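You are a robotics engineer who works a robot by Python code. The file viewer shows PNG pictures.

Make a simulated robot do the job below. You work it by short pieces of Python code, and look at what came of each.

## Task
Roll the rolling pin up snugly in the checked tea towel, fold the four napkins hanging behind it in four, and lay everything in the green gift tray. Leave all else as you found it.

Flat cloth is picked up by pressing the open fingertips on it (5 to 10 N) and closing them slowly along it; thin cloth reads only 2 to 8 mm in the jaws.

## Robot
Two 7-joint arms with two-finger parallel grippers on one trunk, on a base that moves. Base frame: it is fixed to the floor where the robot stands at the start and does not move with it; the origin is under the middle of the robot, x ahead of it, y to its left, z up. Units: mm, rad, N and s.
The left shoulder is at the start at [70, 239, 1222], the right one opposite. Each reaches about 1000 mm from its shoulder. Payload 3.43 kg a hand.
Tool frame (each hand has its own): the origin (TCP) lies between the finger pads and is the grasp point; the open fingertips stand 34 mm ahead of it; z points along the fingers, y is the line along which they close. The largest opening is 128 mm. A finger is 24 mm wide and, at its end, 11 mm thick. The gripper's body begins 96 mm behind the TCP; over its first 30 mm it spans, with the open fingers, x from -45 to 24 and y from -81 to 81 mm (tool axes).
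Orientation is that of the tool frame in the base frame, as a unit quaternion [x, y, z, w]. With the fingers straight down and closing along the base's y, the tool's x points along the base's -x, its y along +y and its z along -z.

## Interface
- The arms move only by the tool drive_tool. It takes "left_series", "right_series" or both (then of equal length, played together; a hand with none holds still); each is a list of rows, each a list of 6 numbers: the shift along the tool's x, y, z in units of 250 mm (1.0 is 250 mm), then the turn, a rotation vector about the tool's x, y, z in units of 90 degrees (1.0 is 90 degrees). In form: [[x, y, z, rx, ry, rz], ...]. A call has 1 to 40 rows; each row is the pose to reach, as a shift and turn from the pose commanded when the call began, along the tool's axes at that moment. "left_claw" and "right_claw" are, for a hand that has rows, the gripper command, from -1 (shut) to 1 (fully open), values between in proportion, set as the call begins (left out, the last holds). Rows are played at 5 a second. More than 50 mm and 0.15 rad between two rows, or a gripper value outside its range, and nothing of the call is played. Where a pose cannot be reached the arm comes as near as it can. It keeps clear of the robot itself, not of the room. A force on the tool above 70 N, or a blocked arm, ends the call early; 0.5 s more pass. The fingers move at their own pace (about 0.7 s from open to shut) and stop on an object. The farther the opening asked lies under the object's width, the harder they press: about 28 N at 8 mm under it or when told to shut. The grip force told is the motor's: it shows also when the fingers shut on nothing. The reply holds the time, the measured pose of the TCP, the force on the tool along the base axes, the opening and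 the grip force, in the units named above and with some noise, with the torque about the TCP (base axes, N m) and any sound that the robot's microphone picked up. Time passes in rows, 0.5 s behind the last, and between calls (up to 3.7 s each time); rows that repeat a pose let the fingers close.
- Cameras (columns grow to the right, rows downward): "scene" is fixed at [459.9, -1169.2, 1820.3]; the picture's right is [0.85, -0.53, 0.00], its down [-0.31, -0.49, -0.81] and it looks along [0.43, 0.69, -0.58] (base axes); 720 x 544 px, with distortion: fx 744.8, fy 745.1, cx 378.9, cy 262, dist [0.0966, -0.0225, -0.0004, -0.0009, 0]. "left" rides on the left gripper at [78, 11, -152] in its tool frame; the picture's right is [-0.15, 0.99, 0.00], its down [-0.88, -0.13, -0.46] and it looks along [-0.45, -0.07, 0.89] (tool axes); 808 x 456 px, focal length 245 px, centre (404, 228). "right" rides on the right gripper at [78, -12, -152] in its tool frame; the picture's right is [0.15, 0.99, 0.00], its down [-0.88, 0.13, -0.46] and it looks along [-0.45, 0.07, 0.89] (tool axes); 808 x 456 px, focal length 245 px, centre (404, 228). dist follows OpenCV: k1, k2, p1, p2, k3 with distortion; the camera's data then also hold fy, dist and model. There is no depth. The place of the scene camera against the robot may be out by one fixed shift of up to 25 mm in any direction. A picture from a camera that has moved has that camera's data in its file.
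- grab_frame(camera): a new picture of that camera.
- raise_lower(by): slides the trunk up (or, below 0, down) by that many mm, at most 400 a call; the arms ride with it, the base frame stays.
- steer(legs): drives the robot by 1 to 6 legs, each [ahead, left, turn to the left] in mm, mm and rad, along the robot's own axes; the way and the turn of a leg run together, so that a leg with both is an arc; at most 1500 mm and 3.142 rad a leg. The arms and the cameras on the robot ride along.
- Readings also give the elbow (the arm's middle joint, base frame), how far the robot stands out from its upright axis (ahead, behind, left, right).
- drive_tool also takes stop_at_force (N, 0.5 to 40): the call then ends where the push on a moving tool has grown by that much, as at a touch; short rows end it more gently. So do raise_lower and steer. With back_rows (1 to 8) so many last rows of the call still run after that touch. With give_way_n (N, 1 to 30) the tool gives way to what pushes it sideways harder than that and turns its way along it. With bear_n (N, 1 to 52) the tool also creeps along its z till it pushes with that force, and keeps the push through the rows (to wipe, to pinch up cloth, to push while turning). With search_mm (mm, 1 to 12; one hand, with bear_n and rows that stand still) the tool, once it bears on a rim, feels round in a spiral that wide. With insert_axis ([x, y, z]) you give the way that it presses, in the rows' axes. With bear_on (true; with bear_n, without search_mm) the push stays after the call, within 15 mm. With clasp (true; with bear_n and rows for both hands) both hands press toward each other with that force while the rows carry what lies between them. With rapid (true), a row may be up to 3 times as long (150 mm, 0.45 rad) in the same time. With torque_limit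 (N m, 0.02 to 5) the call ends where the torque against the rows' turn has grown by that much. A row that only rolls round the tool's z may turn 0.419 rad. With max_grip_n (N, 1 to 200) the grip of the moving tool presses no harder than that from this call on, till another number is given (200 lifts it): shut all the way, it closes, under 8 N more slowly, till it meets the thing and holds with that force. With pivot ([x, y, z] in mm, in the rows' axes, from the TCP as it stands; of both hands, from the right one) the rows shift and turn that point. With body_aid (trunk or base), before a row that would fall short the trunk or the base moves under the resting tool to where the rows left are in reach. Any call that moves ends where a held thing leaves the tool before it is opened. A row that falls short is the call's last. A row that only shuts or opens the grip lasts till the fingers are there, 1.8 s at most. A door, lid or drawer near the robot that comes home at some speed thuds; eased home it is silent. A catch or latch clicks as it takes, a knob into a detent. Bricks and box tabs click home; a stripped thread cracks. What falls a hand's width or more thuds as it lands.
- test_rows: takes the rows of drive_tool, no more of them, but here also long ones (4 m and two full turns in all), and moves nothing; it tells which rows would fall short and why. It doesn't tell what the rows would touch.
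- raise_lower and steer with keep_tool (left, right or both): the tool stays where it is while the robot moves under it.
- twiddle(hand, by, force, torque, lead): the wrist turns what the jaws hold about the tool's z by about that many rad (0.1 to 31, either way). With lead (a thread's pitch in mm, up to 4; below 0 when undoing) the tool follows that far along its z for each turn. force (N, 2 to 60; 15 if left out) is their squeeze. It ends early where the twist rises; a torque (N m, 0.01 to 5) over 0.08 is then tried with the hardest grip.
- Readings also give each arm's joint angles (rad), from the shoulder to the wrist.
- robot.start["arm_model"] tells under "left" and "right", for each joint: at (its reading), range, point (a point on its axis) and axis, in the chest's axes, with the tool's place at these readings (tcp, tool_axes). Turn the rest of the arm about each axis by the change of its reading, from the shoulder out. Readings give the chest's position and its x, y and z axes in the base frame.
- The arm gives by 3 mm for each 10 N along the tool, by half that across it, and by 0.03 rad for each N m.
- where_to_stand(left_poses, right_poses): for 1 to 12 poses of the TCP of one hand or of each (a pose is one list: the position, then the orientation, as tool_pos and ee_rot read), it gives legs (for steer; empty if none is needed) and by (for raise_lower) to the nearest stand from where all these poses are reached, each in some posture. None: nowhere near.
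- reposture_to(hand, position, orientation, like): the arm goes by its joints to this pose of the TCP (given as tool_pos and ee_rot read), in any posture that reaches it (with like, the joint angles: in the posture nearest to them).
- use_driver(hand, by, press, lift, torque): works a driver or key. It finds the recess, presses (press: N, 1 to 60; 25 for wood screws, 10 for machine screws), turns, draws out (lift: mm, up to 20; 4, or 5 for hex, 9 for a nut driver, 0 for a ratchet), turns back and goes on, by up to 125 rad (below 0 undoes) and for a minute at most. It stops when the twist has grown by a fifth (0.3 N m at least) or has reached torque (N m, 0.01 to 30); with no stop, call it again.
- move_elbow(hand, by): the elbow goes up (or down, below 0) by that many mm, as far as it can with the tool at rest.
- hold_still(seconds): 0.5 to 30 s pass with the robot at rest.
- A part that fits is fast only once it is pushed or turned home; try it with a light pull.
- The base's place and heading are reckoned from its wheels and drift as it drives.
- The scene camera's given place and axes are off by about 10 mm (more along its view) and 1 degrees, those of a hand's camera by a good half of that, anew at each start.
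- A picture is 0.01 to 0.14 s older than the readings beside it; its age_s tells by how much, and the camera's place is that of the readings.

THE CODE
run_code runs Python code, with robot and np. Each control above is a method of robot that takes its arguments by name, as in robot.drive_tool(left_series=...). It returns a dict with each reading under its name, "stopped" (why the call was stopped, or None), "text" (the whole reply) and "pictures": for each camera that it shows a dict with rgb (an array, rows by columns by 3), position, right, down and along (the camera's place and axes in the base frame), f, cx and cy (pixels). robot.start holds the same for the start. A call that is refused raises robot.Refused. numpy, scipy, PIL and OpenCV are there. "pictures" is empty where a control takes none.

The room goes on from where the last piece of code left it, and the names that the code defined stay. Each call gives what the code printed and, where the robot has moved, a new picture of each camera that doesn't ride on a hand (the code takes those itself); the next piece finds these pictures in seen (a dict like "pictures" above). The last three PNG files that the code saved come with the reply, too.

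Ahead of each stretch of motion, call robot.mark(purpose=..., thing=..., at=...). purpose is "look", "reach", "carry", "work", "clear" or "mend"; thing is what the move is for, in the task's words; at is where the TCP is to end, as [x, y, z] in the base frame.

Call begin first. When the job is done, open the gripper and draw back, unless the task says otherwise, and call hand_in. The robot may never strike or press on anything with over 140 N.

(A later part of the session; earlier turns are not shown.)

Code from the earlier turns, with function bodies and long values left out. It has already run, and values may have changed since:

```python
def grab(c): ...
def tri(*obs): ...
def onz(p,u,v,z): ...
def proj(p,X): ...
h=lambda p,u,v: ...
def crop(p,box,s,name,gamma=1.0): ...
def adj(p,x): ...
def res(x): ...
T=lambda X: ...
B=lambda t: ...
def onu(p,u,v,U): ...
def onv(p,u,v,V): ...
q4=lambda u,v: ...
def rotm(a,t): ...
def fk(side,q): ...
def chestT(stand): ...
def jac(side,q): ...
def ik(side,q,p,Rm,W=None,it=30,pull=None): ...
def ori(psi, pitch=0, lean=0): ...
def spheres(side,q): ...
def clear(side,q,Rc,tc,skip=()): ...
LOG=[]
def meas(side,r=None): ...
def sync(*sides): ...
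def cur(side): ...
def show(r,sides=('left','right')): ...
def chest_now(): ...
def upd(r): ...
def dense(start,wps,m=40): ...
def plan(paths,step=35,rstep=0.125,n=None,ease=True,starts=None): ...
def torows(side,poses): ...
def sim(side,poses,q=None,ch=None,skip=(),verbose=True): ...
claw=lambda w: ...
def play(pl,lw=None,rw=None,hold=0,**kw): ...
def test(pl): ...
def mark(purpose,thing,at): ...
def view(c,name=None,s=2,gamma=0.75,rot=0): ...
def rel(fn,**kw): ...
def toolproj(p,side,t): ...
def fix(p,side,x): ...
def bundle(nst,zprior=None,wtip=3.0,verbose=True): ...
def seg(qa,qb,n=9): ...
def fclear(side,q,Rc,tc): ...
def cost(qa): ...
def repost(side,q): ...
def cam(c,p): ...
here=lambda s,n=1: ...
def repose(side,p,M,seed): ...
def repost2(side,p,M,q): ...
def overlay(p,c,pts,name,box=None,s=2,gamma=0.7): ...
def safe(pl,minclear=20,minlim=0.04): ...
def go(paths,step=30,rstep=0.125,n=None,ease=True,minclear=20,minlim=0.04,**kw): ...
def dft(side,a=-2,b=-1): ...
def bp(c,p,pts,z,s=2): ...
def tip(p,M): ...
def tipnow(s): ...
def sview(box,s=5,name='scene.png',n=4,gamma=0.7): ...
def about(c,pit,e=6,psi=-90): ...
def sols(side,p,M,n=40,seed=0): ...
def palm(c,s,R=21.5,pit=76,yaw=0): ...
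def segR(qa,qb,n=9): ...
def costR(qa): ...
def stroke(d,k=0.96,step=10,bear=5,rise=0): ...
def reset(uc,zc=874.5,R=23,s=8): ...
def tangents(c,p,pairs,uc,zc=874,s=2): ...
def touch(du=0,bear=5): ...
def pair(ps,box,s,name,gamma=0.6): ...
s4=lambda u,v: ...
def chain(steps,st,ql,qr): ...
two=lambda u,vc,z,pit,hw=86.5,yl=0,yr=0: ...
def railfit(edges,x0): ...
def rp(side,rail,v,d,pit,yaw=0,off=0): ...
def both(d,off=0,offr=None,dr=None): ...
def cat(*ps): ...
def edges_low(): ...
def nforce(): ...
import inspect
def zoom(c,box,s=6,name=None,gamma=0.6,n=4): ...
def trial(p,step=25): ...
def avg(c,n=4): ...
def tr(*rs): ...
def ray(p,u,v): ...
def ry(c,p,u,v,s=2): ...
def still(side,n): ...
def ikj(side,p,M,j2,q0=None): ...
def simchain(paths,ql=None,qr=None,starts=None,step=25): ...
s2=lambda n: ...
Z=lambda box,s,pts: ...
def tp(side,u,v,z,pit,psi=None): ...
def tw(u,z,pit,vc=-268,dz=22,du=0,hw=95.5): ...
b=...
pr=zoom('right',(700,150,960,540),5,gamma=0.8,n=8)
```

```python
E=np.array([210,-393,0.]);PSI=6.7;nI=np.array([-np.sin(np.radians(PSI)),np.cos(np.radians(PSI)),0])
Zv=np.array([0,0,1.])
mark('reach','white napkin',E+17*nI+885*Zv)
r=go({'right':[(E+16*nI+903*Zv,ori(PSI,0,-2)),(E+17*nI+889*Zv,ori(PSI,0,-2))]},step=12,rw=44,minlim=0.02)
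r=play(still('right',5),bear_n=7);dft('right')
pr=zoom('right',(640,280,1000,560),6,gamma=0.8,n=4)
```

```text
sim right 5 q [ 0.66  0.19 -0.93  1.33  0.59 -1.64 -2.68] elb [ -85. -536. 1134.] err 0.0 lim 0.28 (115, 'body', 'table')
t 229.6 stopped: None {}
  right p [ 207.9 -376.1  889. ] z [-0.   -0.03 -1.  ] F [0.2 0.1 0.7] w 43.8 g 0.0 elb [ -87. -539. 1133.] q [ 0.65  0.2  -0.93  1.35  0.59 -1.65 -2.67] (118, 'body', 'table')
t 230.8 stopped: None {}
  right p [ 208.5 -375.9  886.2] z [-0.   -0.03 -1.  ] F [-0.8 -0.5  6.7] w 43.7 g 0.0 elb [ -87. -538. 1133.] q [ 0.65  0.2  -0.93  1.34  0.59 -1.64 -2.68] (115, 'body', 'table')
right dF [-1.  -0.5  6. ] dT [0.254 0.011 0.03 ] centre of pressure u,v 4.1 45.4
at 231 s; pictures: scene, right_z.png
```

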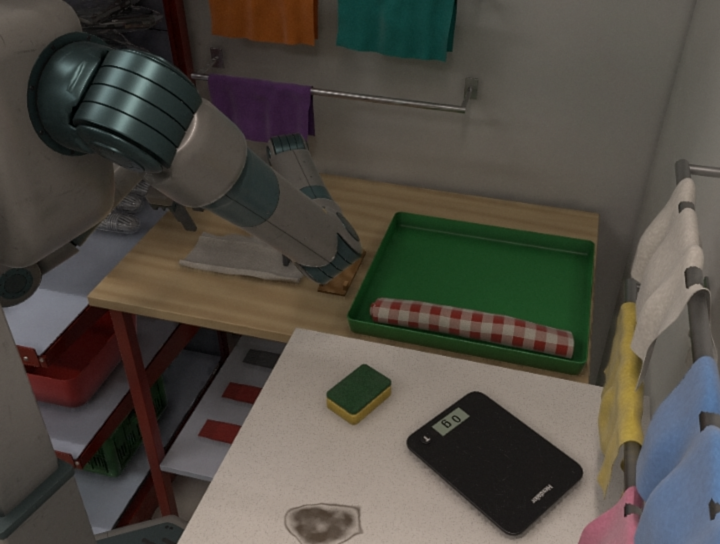

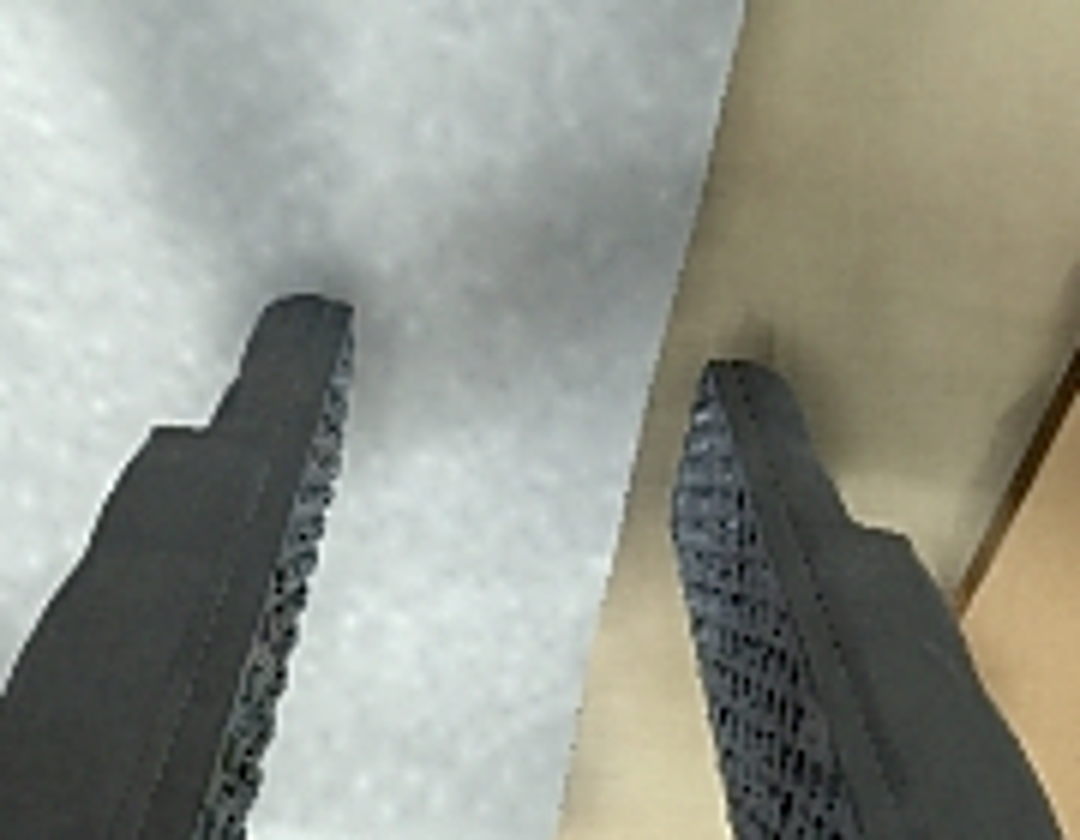

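```python
Lfree=len(LOG)-2
p0,M0=cur('right');tc0=p0+34*M0[:,2];M1=ori(PSI,0,2.1)
print(p0)
pl=plan({'right':[(tc0-34*M1[:,2]-1.5*Zv,M1)]},n=3,ease=False)
r=play(pl,hold=2,bear_n=7);dft('right',Lfree,-1)
```

```text
[ 208.45013685 -375.94394991  886.2       ]
t 232.0 stopped: None {}
  right p [ 208.7 -377.8  884.8] z [ 0.    0.03 -1.  ] F [-0.9  0.3  7. ] w 43.8 g 0.1 elb [ -91. -545. 1131.] q [ 0.64  0.21 -0.91  1.34  0.64 -1.61 -2.71] (114, 'body', 'table')
right dF [-1.1  0.2  6.3] dT [-0.026  0.119  0.01 ] centre of pressure u,v -12.8 -5.4
at 232 s; pictures: scene
```

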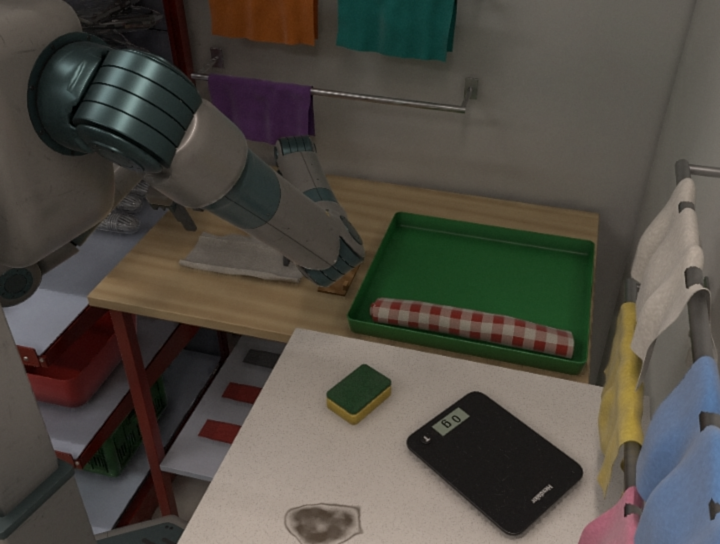

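```python
mark('work','white napkin',E+36*nI+885*Zv)
p0,M0=cur('right')
pl=plan({'right':[(p0+20*nI,ori(PSI,0,2.1))]},n=5,ease=False)
r=play(pl,bear_n=7);dft('right',Lfree,-1)
pr=zoom('right',(560,140,1060,600),4,gamma=0.8,n=4);pl_=view('left')
```

```text
t 233.6 stopped: None {}
  right p [ 206.7 -360.4  884.9] z [-0.    0.03 -1.  ] F [ 1.2 -3.4  5.5] w 44.2 g 1.2 elb [ -90. -534. 1129.] q [ 0.64  0.19 -0.92  1.35  0.62 -1.62 -2.68] (115, 'body', 'table')
right dF [ 1.  -3.5  4.8] dT [-0.105 -0.026  0.04 ] centre of pressure u,v -1.7 2.9
at 234 s; pictures: scene, right_z.png, left.png
```

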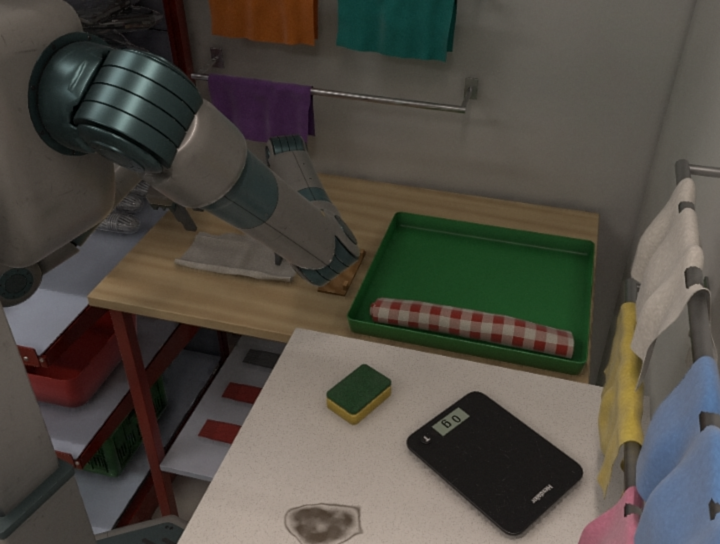

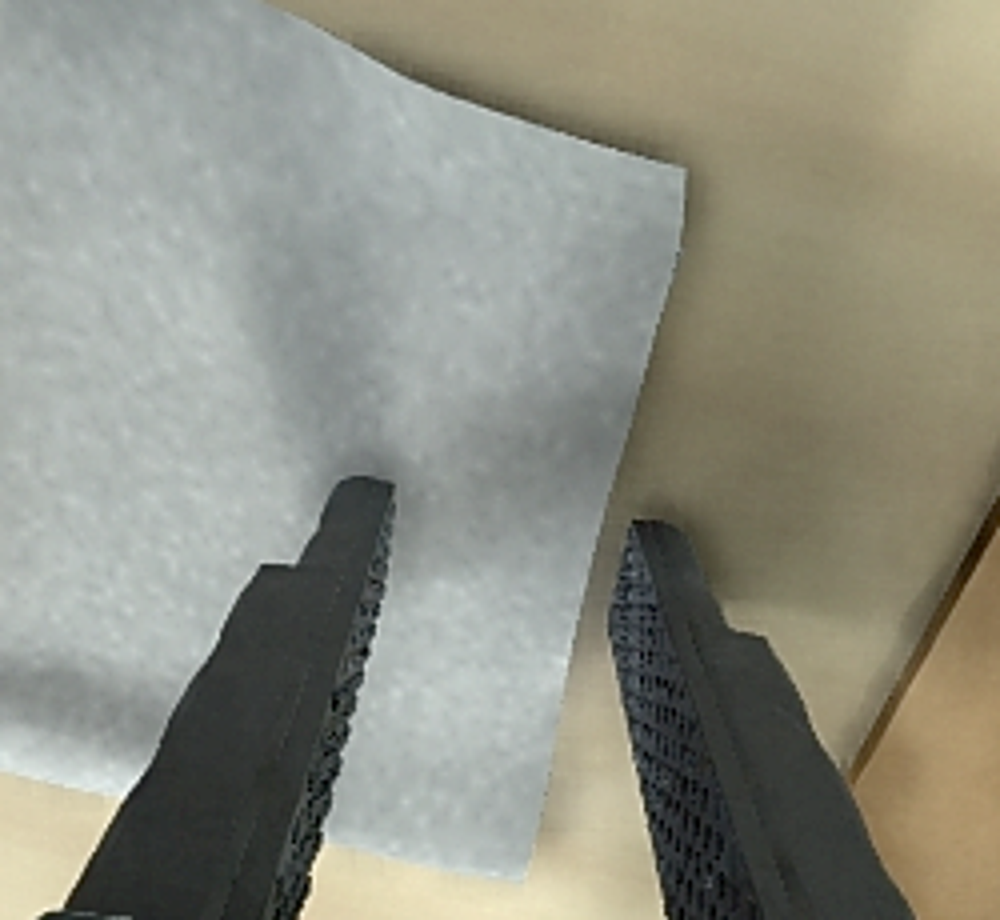

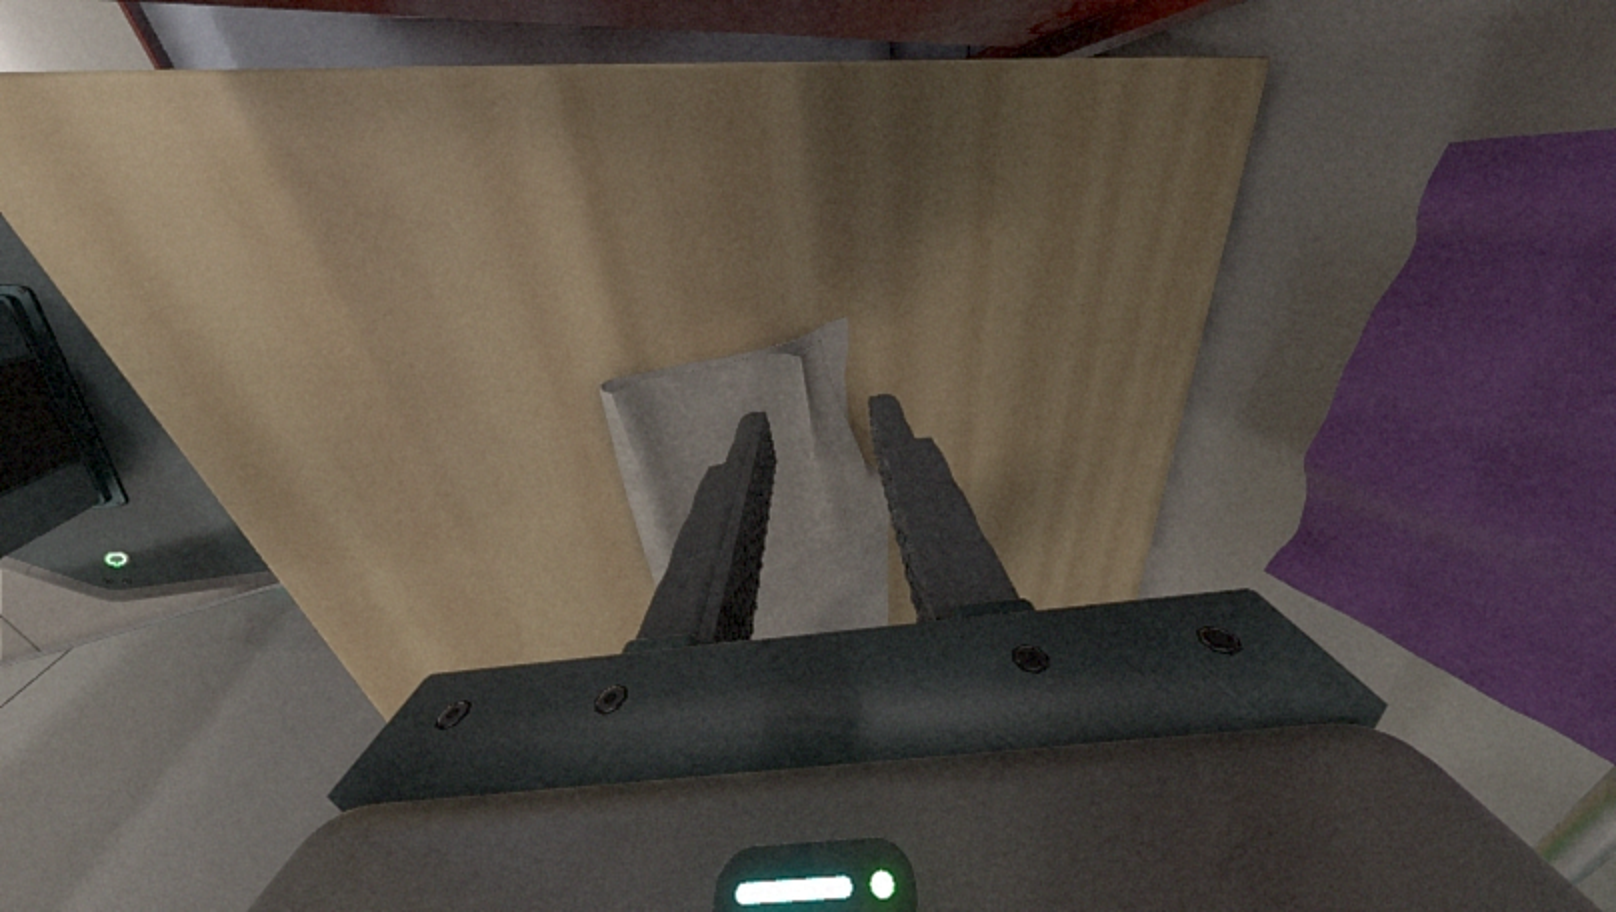

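```python
p0,M0=cur('right');tc0=p0+34*M0[:,2];M1=ori(PSI,0,3.2)
pl=plan({'right':[(tc0-34*M1[:,2],M1)]},n=5,ease=False)
r=play(pl,hold=2,rw=0,bear_n=7,max_grip_n=7.5);dft('right',Lfree,-1)
pr=zoom('right',(560,140,1060,600),4,gamma=0.8,n=4);pl_=view('left')
```

```text
t 235.7 stopped: None {}
  right p [ 206.3 -361.4  885.3] z [ 0.    0.06 -1.  ] F [ 0.1 -3.7  5.5] w 22.2 g 2.2 elb [ -93. -539. 1128.] q [ 0.63  0.2  -0.9   1.35  0.65 -1.6  -2.69] (114, 'body', 'table')
right dF [-0.1 -3.8  4.8] dT [-0.284 -0.147  0.02 ] centre of pressure u,v 31.4 -32.0
at 236 s; pictures: scene, right_z.png, left.png
```

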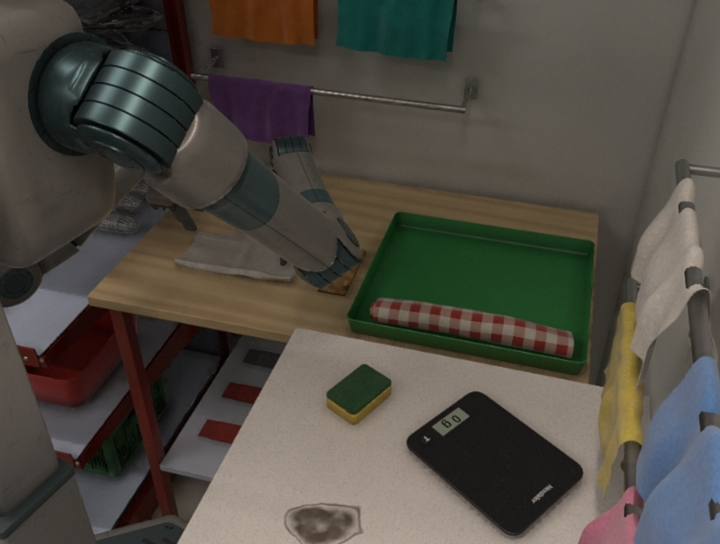

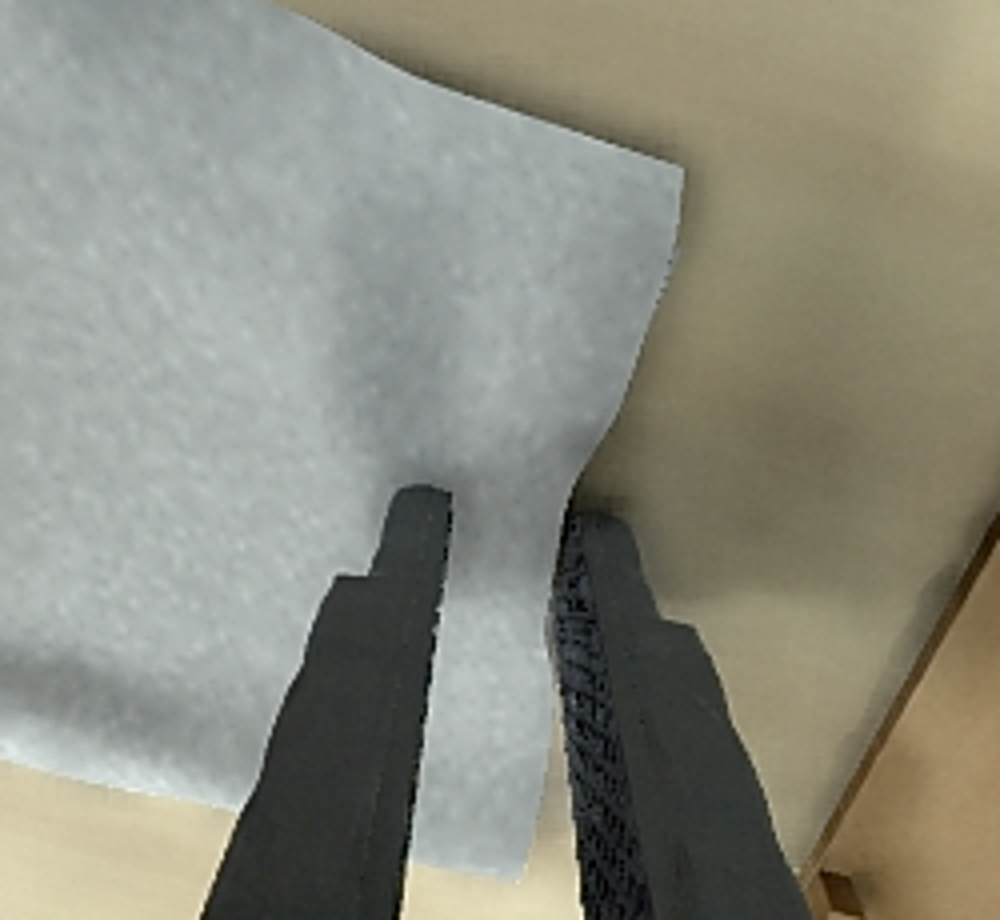

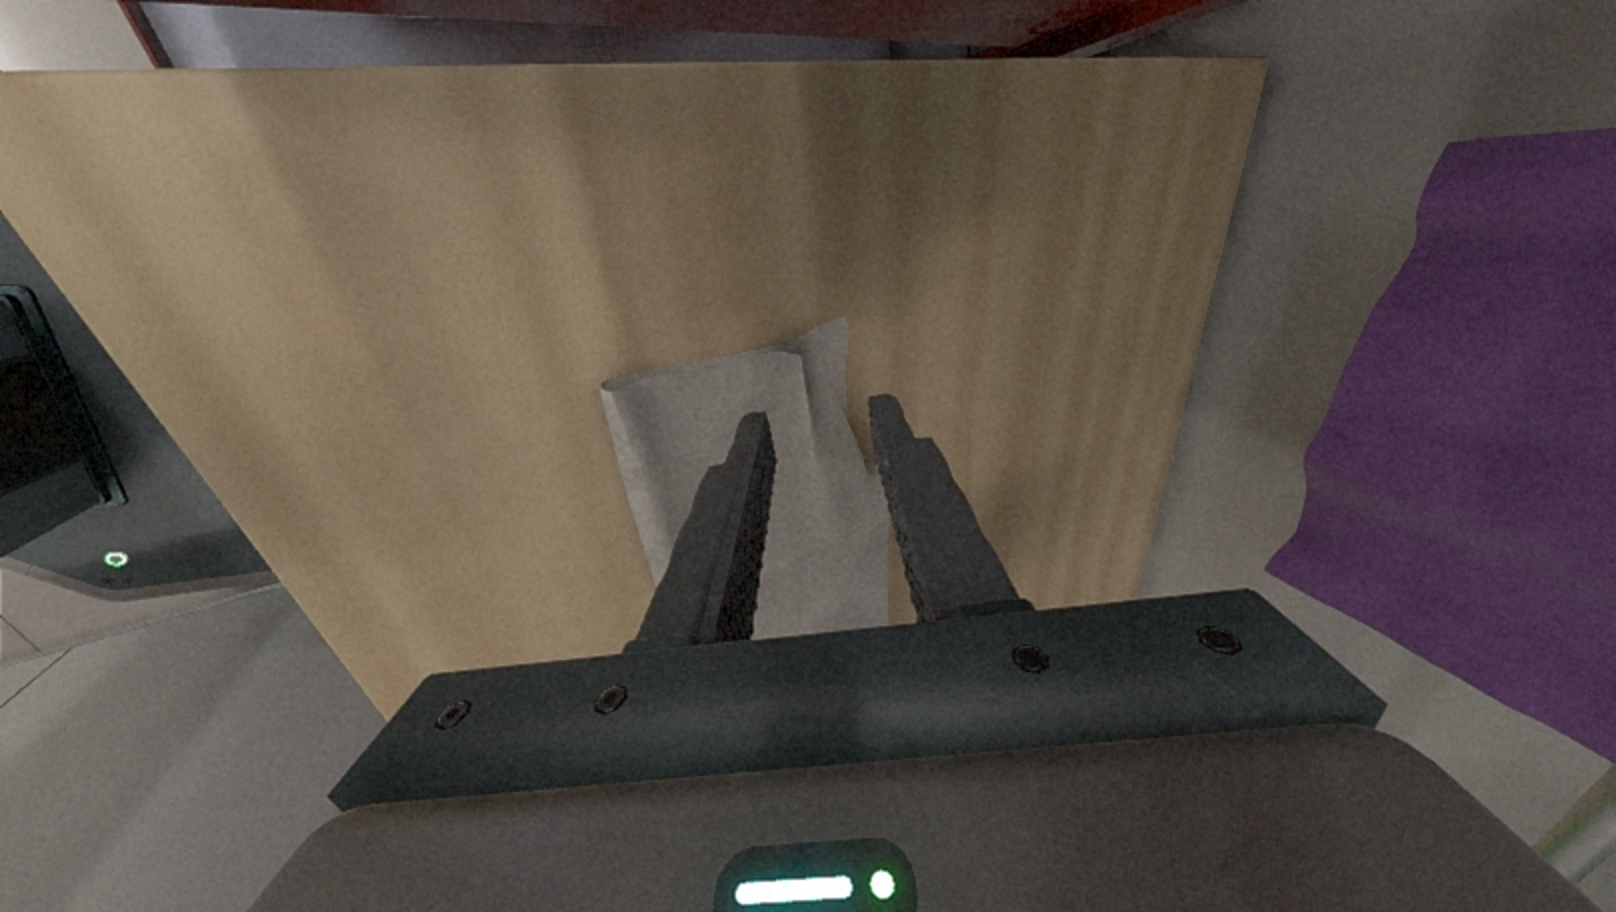

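```python
r=robot.grab_frame(camera='right');print({k:r[k] for k in r if k in('clock','right_width','right_grasp_force','right_contact_force','right_ft_torque','right_tool_pos')})
pr=zoom('right',(640,260,1000,560),6,gamma=0.8,n=6)
```

```text
{}
at 236 s; pictures: right_z.png
```

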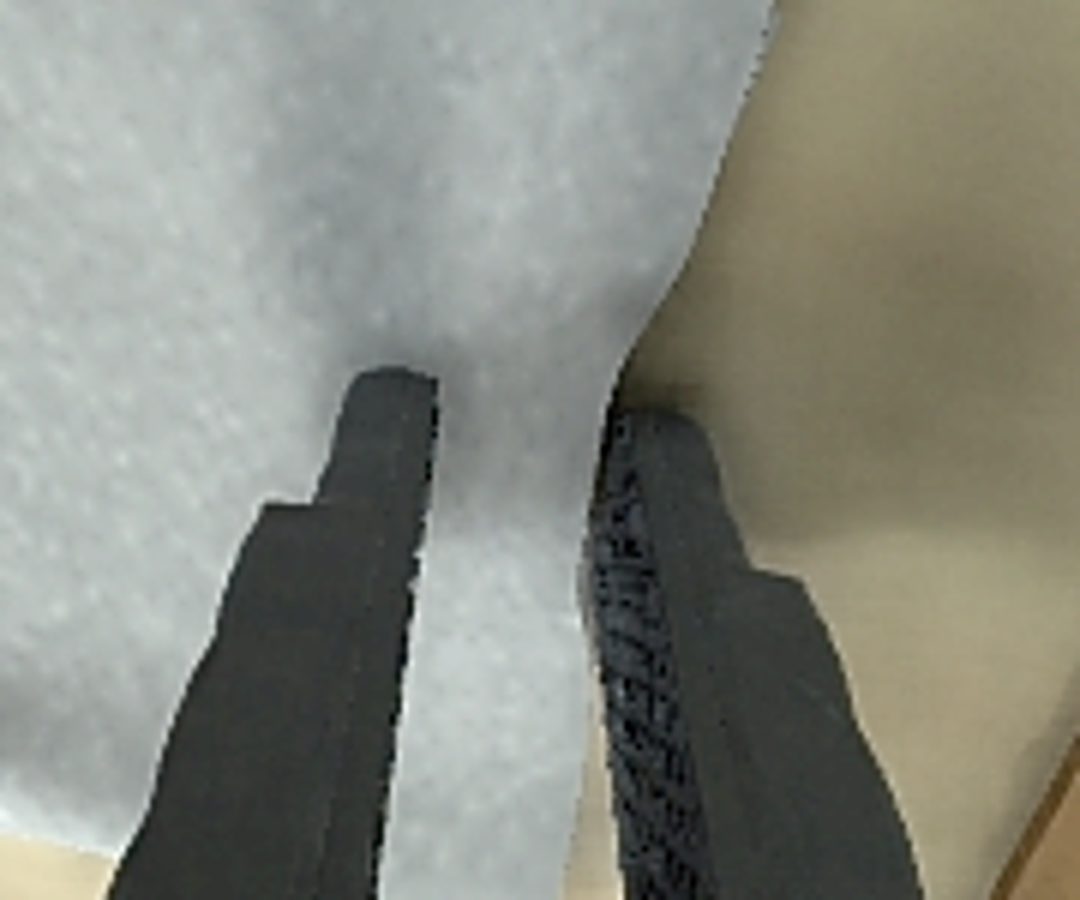

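```python
p0,M0=cur('right');tc0=p0+34*M0[:,2]
M1=ori(PSI,0,3.2);M2=ori(PSI,0,1.6)
pl={'right':[(tc0+5*nI-34*M1[:,2],M1),(tc0+11*nI-34*M1[:,2],M1),(tc0+11*nI-34*M1[:,2],M1),(tc0+11*nI-34*M2[:,2],M2)]}
r=play(pl,hold=2,rw=44,bear_n=7,max_grip_n=200);dft('right',Lfree,-1)
pr=zoom('right',(640,260,1000,560),5,gamma=0.8,n=4)
```

```text
t 237.6 stopped: None {}
  right p [ 204.9 -346.2  885. ] z [-0.    0.03 -1.  ] F [-1.1 -0.3  5.7] w 44.2 g 0.1 elb [ -88. -528. 1128.] q [ 0.64  0.17 -0.93  1.34  0.62 -1.62 -2.66] (115, 'body', 'table')
right dF [-1.3 -0.3  5. ] dT [-0.101 -0.111  0.   ] centre of pressure u,v 30.7 -18.0
at 238 s; pictures: scene, right_z.png
```

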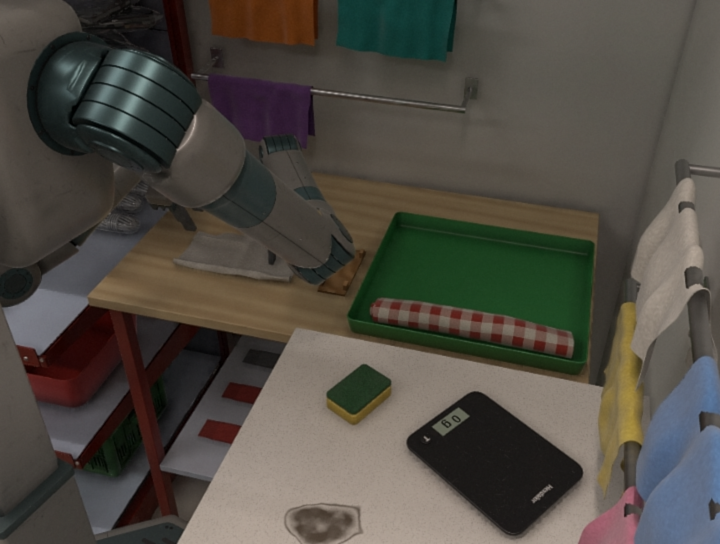

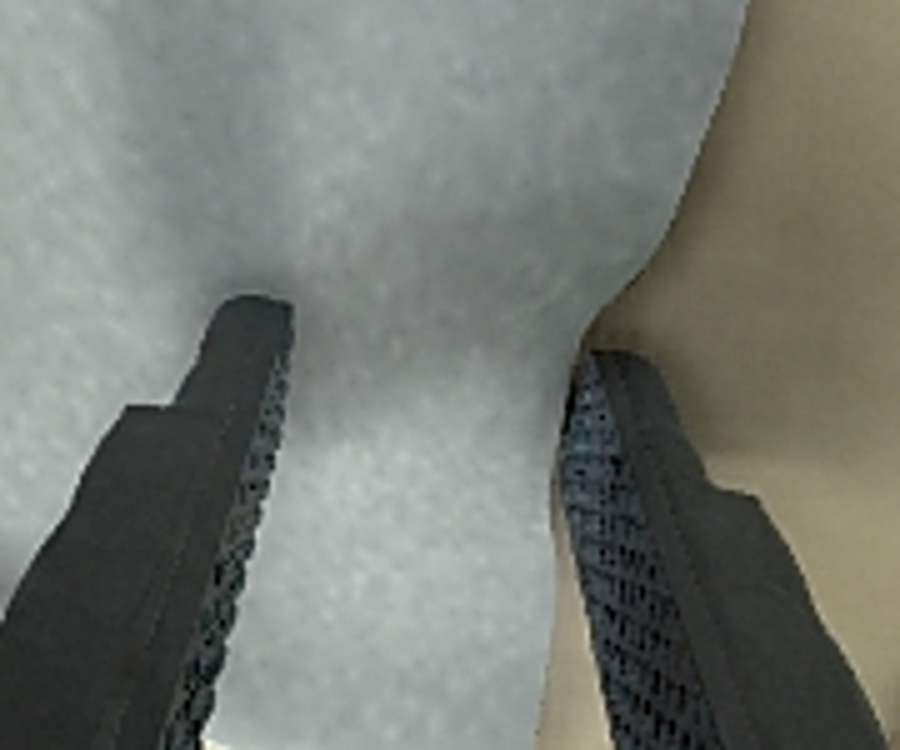

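```python
p0,M0=cur('right');tc0=p0+34*M0[:,2];print(M0[:,2].round(3))
M2=ori(PSI,0,0.9)
r=play({'right':[(tc0-34*M2[:,2],M2)]*3},bear_n=8);dft('right',Lfree,-1)
r=play(still('right',6),rw=0,bear_n=8,max_grip_n=22)
pr=zoom('right',(560,140,1060,600),4,gamma=0.8,n=4);pl_=view('left')
```

```text
[-0.002  0.032 -0.999]
t 238.4 stopped: None {}
  right p [ 204.8 -345.9  884.8] z [ 0.    0.02 -1.  ] F [-1.6 -2.2  7.6] w 44.2 g 0.1 elb [ -86. -526. 1128.] q [ 0.64  0.17 -0.94  1.34  0.61 -1.62 -2.65] (115, 'body', 'table')
right dF [-1.8 -2.3  6.9] dT [ 0.286 -0.059  0.04 ] centre of pressure u,v 17.4 52.6
t 240.8 stopped: None {}
  right p [ 204.8 -344.8  885.2] z [ 0.01  0.02 -1.  ] F [0.4 0.4 8.7] w 10.7 g 17.7 elb [ -87. -527. 1128.] q [ 0.64  0.17 -0.94  1.35  0.61 -1.62 -2.65] (115, 'body', 'table')
at 241 s; pictures: scene, right_z.png, left.png
```

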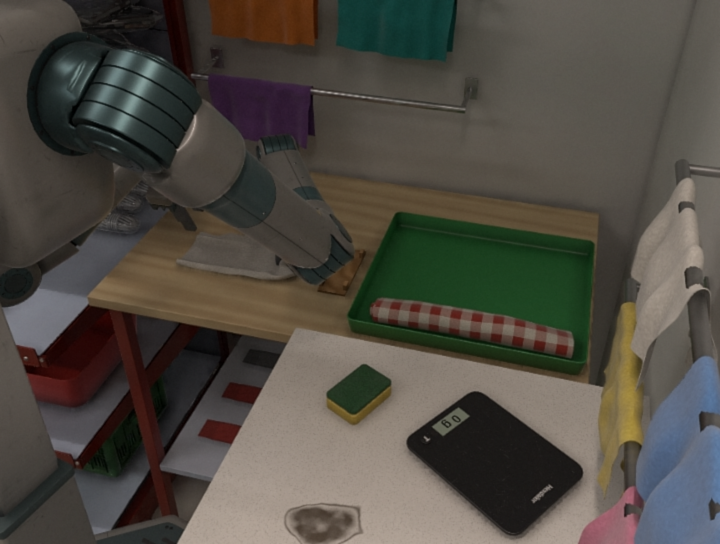

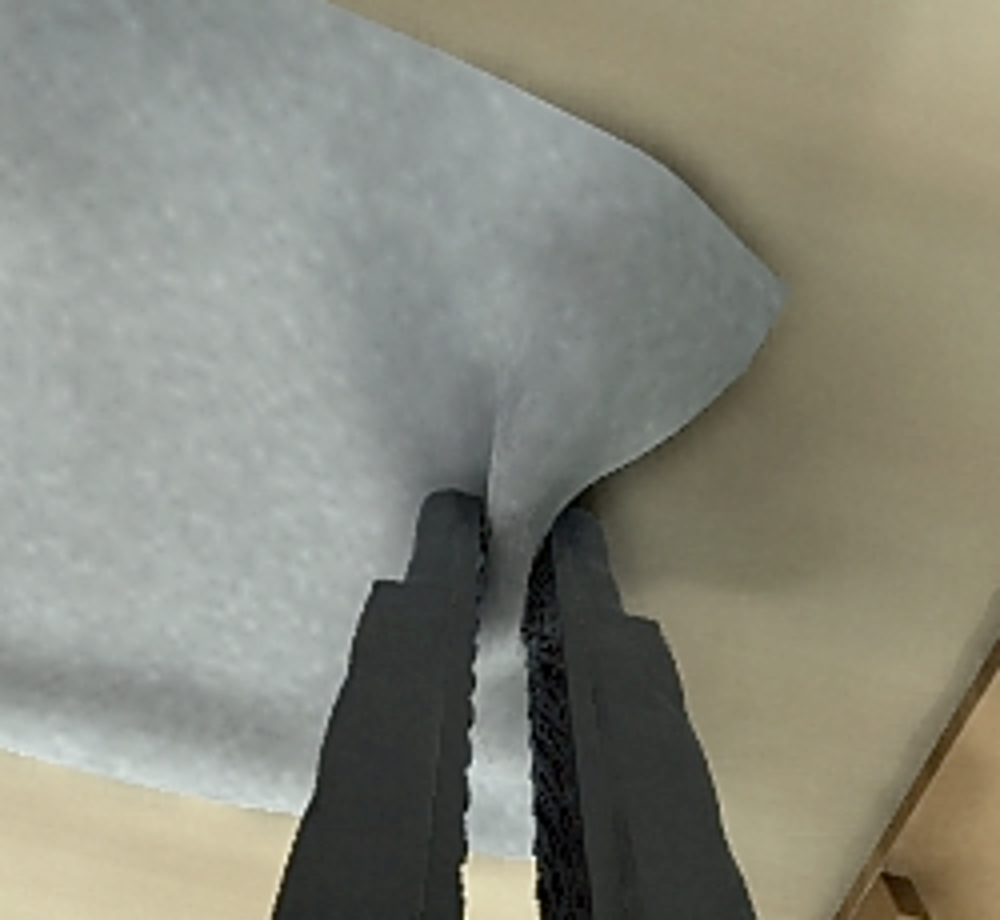

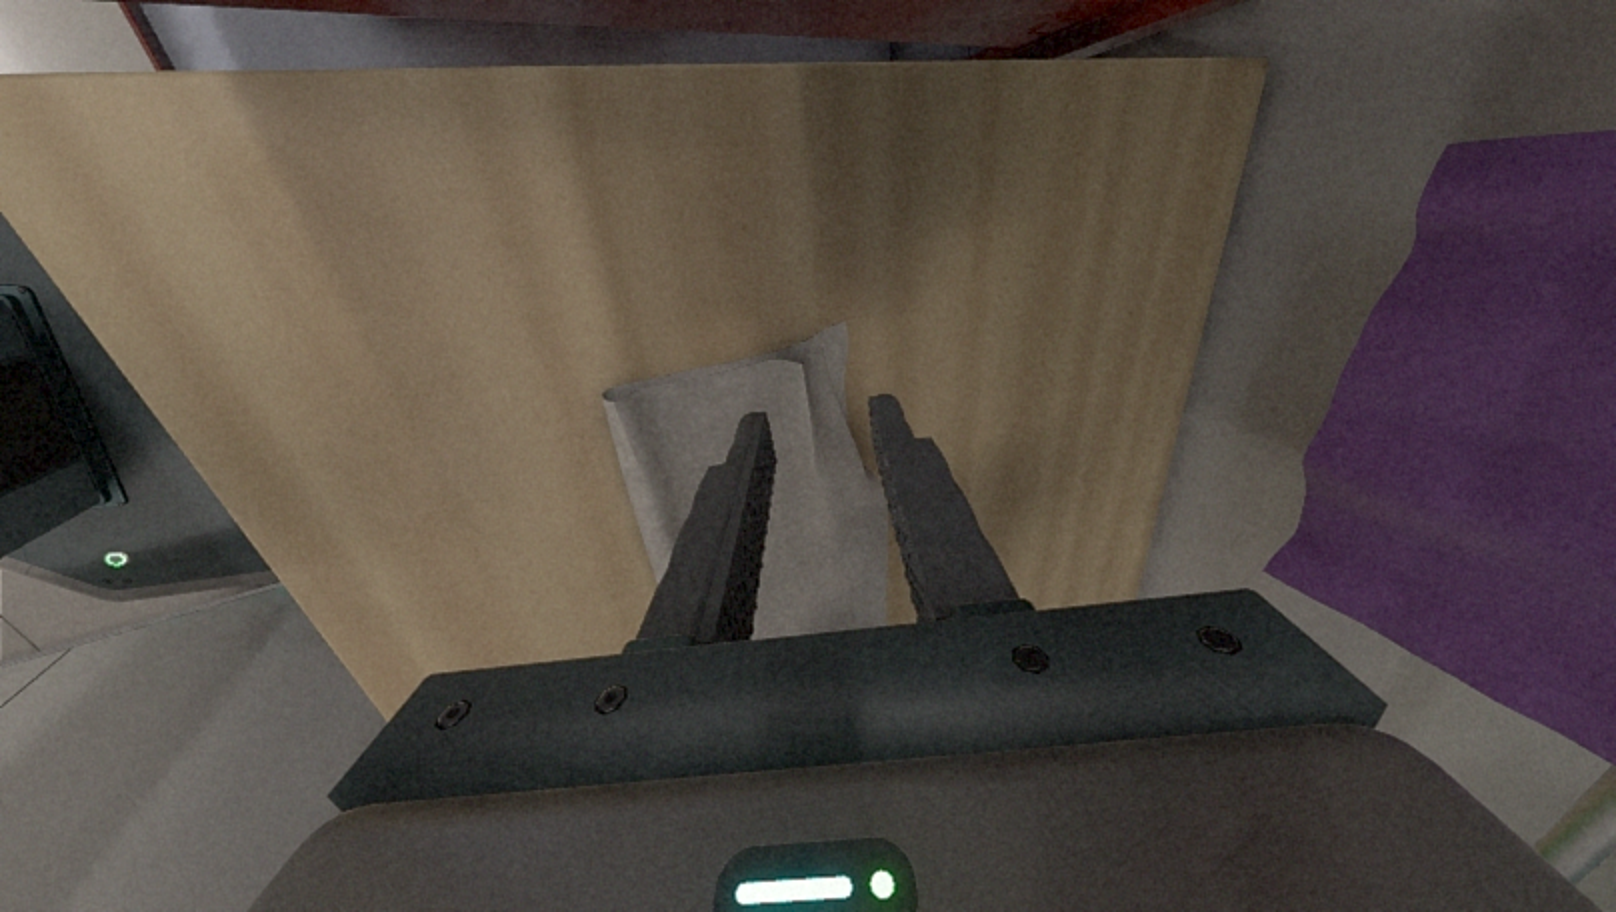

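```python
def rt(u,v,z,psi=0,pit=0,lean=0):
    M=ori(psi,pit,lean);return (np.array([u,v,z],float)-34*M[:,2],M)
mark('carry','white napkin',[187,-845,1035])
r=go({'right':[rt(205,-346,872,6.7,0,0),rt(203,-362,915,5,0,0),rt(200,-395,950,3,2,0)]},step=14,minlim=0.02)
pr=view('right');pl_=view('left');sview((170,200,400,320),5)
```

```text
sim right 10 q [ 0.69  0.28 -0.85  1.6   0.68 -1.83 -2.56] elb [ -87. -575. 1150.] err 0.0 lim 0.18 (119, 'body', 'table')
t 243.6 stopped: None {}
  right p [ 199.2 -396.5  981.1] z [ 0.03 -0.01 -1.  ] F [ 0.3 -0.1  0.3] w 2.8 g 24.6 elb [ -76. -598. 1170.] q [ 0.76  0.33 -0.98  1.61  0.78 -1.77 -2.48] (194, 'body', 'tray')
at 244 s; pictures: scene, right.png, left.png, scene.png
```

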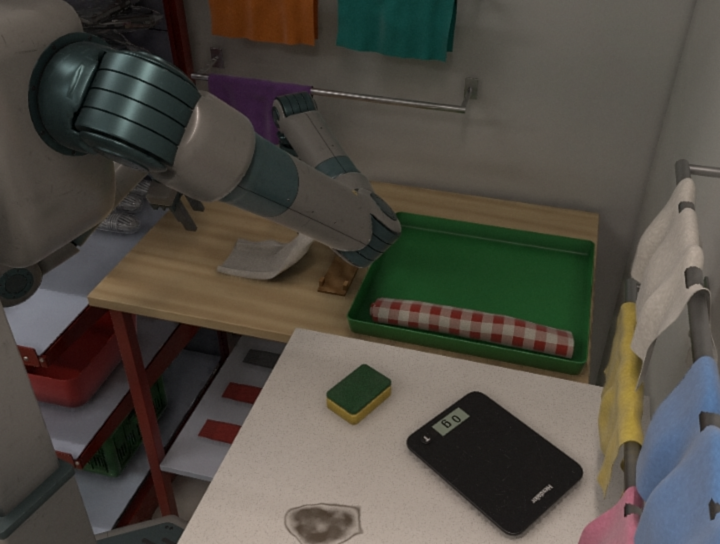

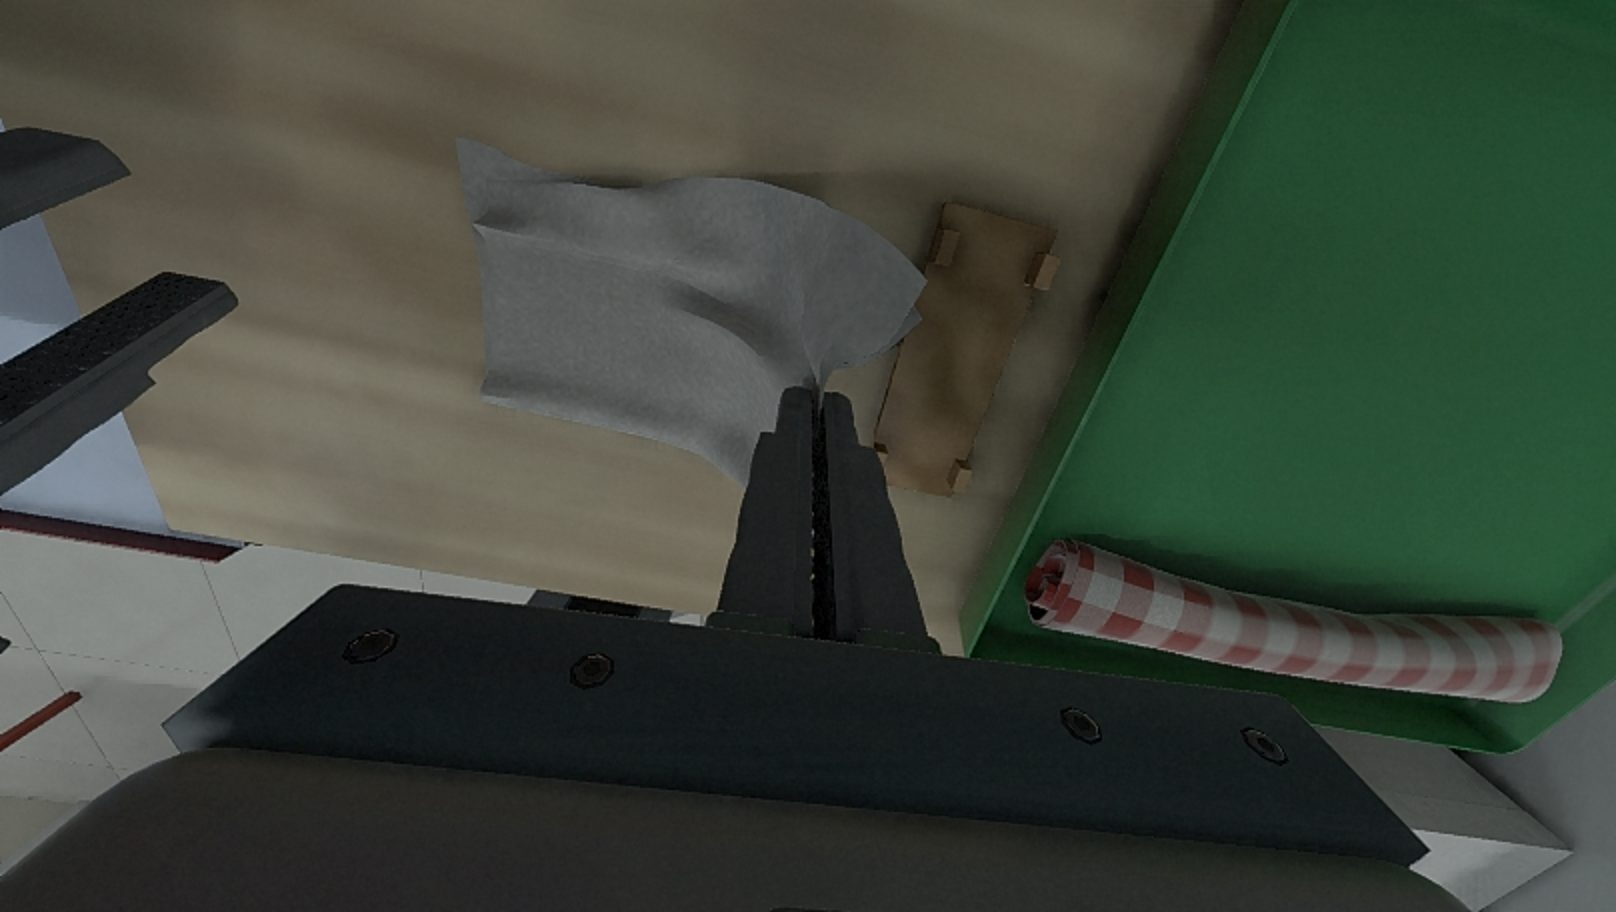

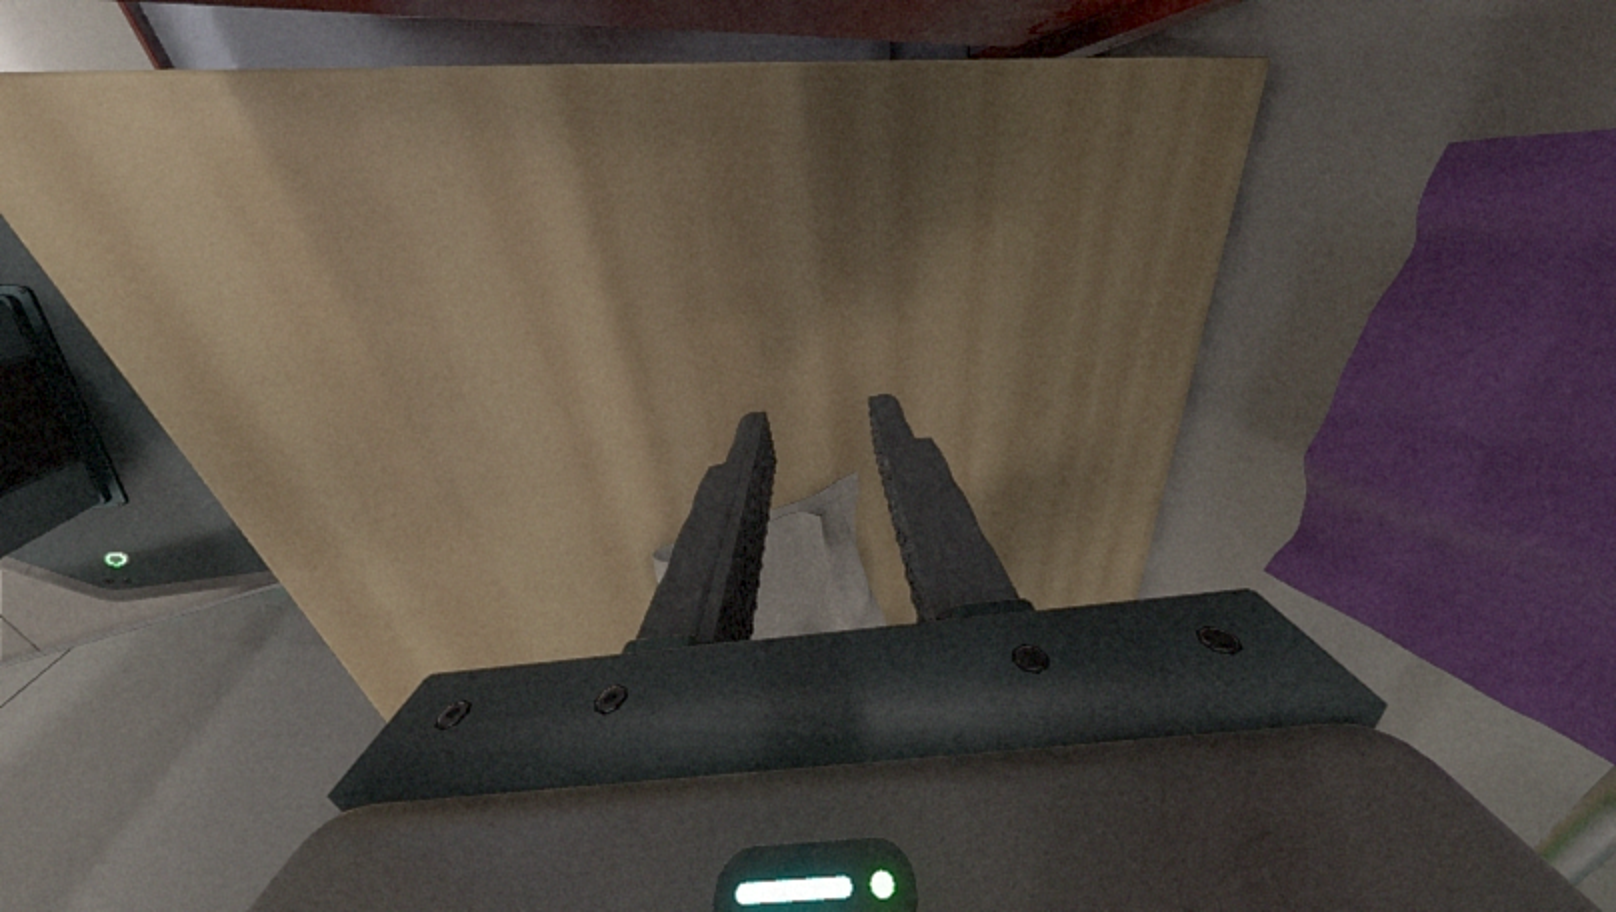

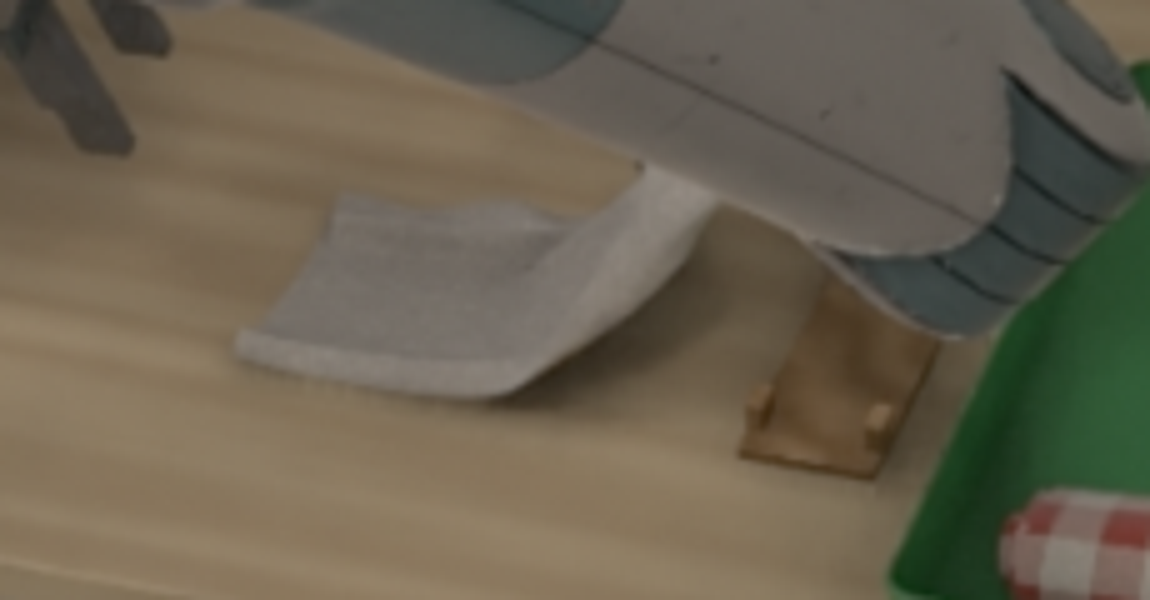

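```python
from scipy.spatial.transform import Rotation as Rot
def tst(pl):
    kw={s+'_series':torows(s,pl[s]) for s in pl}
    return robot.test_rows(**kw)['text']
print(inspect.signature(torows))
for psi,pit,lean in [(0,0,0),(0,8,-15),(0,12,-25),(-10,10,-15)]:
    P={'right':[rt(194,-480,985,2,pit/3,lean/3),rt(188,-660,1000,psi,pit*.7,lean*.7),rt(187,-845,1000,psi,pit,lean)]}
    print(psi,pit,lean);pl=plan(P,step=22);safe(pl)
    P['right']+=[rt(187,-850,955,psi,pit,lean),rt(187,-735,868,psi,0,lean)];pl=plan(P,step=22);safe(pl)
```

```text
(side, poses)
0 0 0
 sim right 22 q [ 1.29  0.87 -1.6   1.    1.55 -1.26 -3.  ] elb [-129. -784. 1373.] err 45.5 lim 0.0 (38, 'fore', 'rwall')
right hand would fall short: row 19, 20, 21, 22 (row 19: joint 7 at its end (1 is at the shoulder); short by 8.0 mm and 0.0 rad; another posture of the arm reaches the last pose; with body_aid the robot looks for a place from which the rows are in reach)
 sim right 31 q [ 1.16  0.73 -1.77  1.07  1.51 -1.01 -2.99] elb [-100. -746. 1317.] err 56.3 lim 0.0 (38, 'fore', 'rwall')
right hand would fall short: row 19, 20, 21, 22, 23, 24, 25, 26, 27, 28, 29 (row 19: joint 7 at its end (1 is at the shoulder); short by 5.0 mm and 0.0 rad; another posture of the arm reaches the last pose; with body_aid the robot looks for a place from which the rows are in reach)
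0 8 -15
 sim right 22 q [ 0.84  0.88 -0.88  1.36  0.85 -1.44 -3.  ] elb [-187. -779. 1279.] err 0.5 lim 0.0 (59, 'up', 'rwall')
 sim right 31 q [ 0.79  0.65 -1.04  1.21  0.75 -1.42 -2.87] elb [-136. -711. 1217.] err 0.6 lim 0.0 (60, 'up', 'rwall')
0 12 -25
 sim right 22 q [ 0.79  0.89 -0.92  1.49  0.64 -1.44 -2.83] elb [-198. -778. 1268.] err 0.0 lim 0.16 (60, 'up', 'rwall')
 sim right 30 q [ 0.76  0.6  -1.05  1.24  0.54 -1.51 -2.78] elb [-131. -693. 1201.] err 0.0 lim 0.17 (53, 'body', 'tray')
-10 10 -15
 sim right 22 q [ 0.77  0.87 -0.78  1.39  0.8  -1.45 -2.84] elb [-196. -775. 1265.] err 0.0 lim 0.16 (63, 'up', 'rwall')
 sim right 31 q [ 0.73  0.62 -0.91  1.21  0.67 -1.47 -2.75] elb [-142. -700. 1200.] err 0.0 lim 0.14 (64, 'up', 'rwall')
at 244 s; pictures: scene
```

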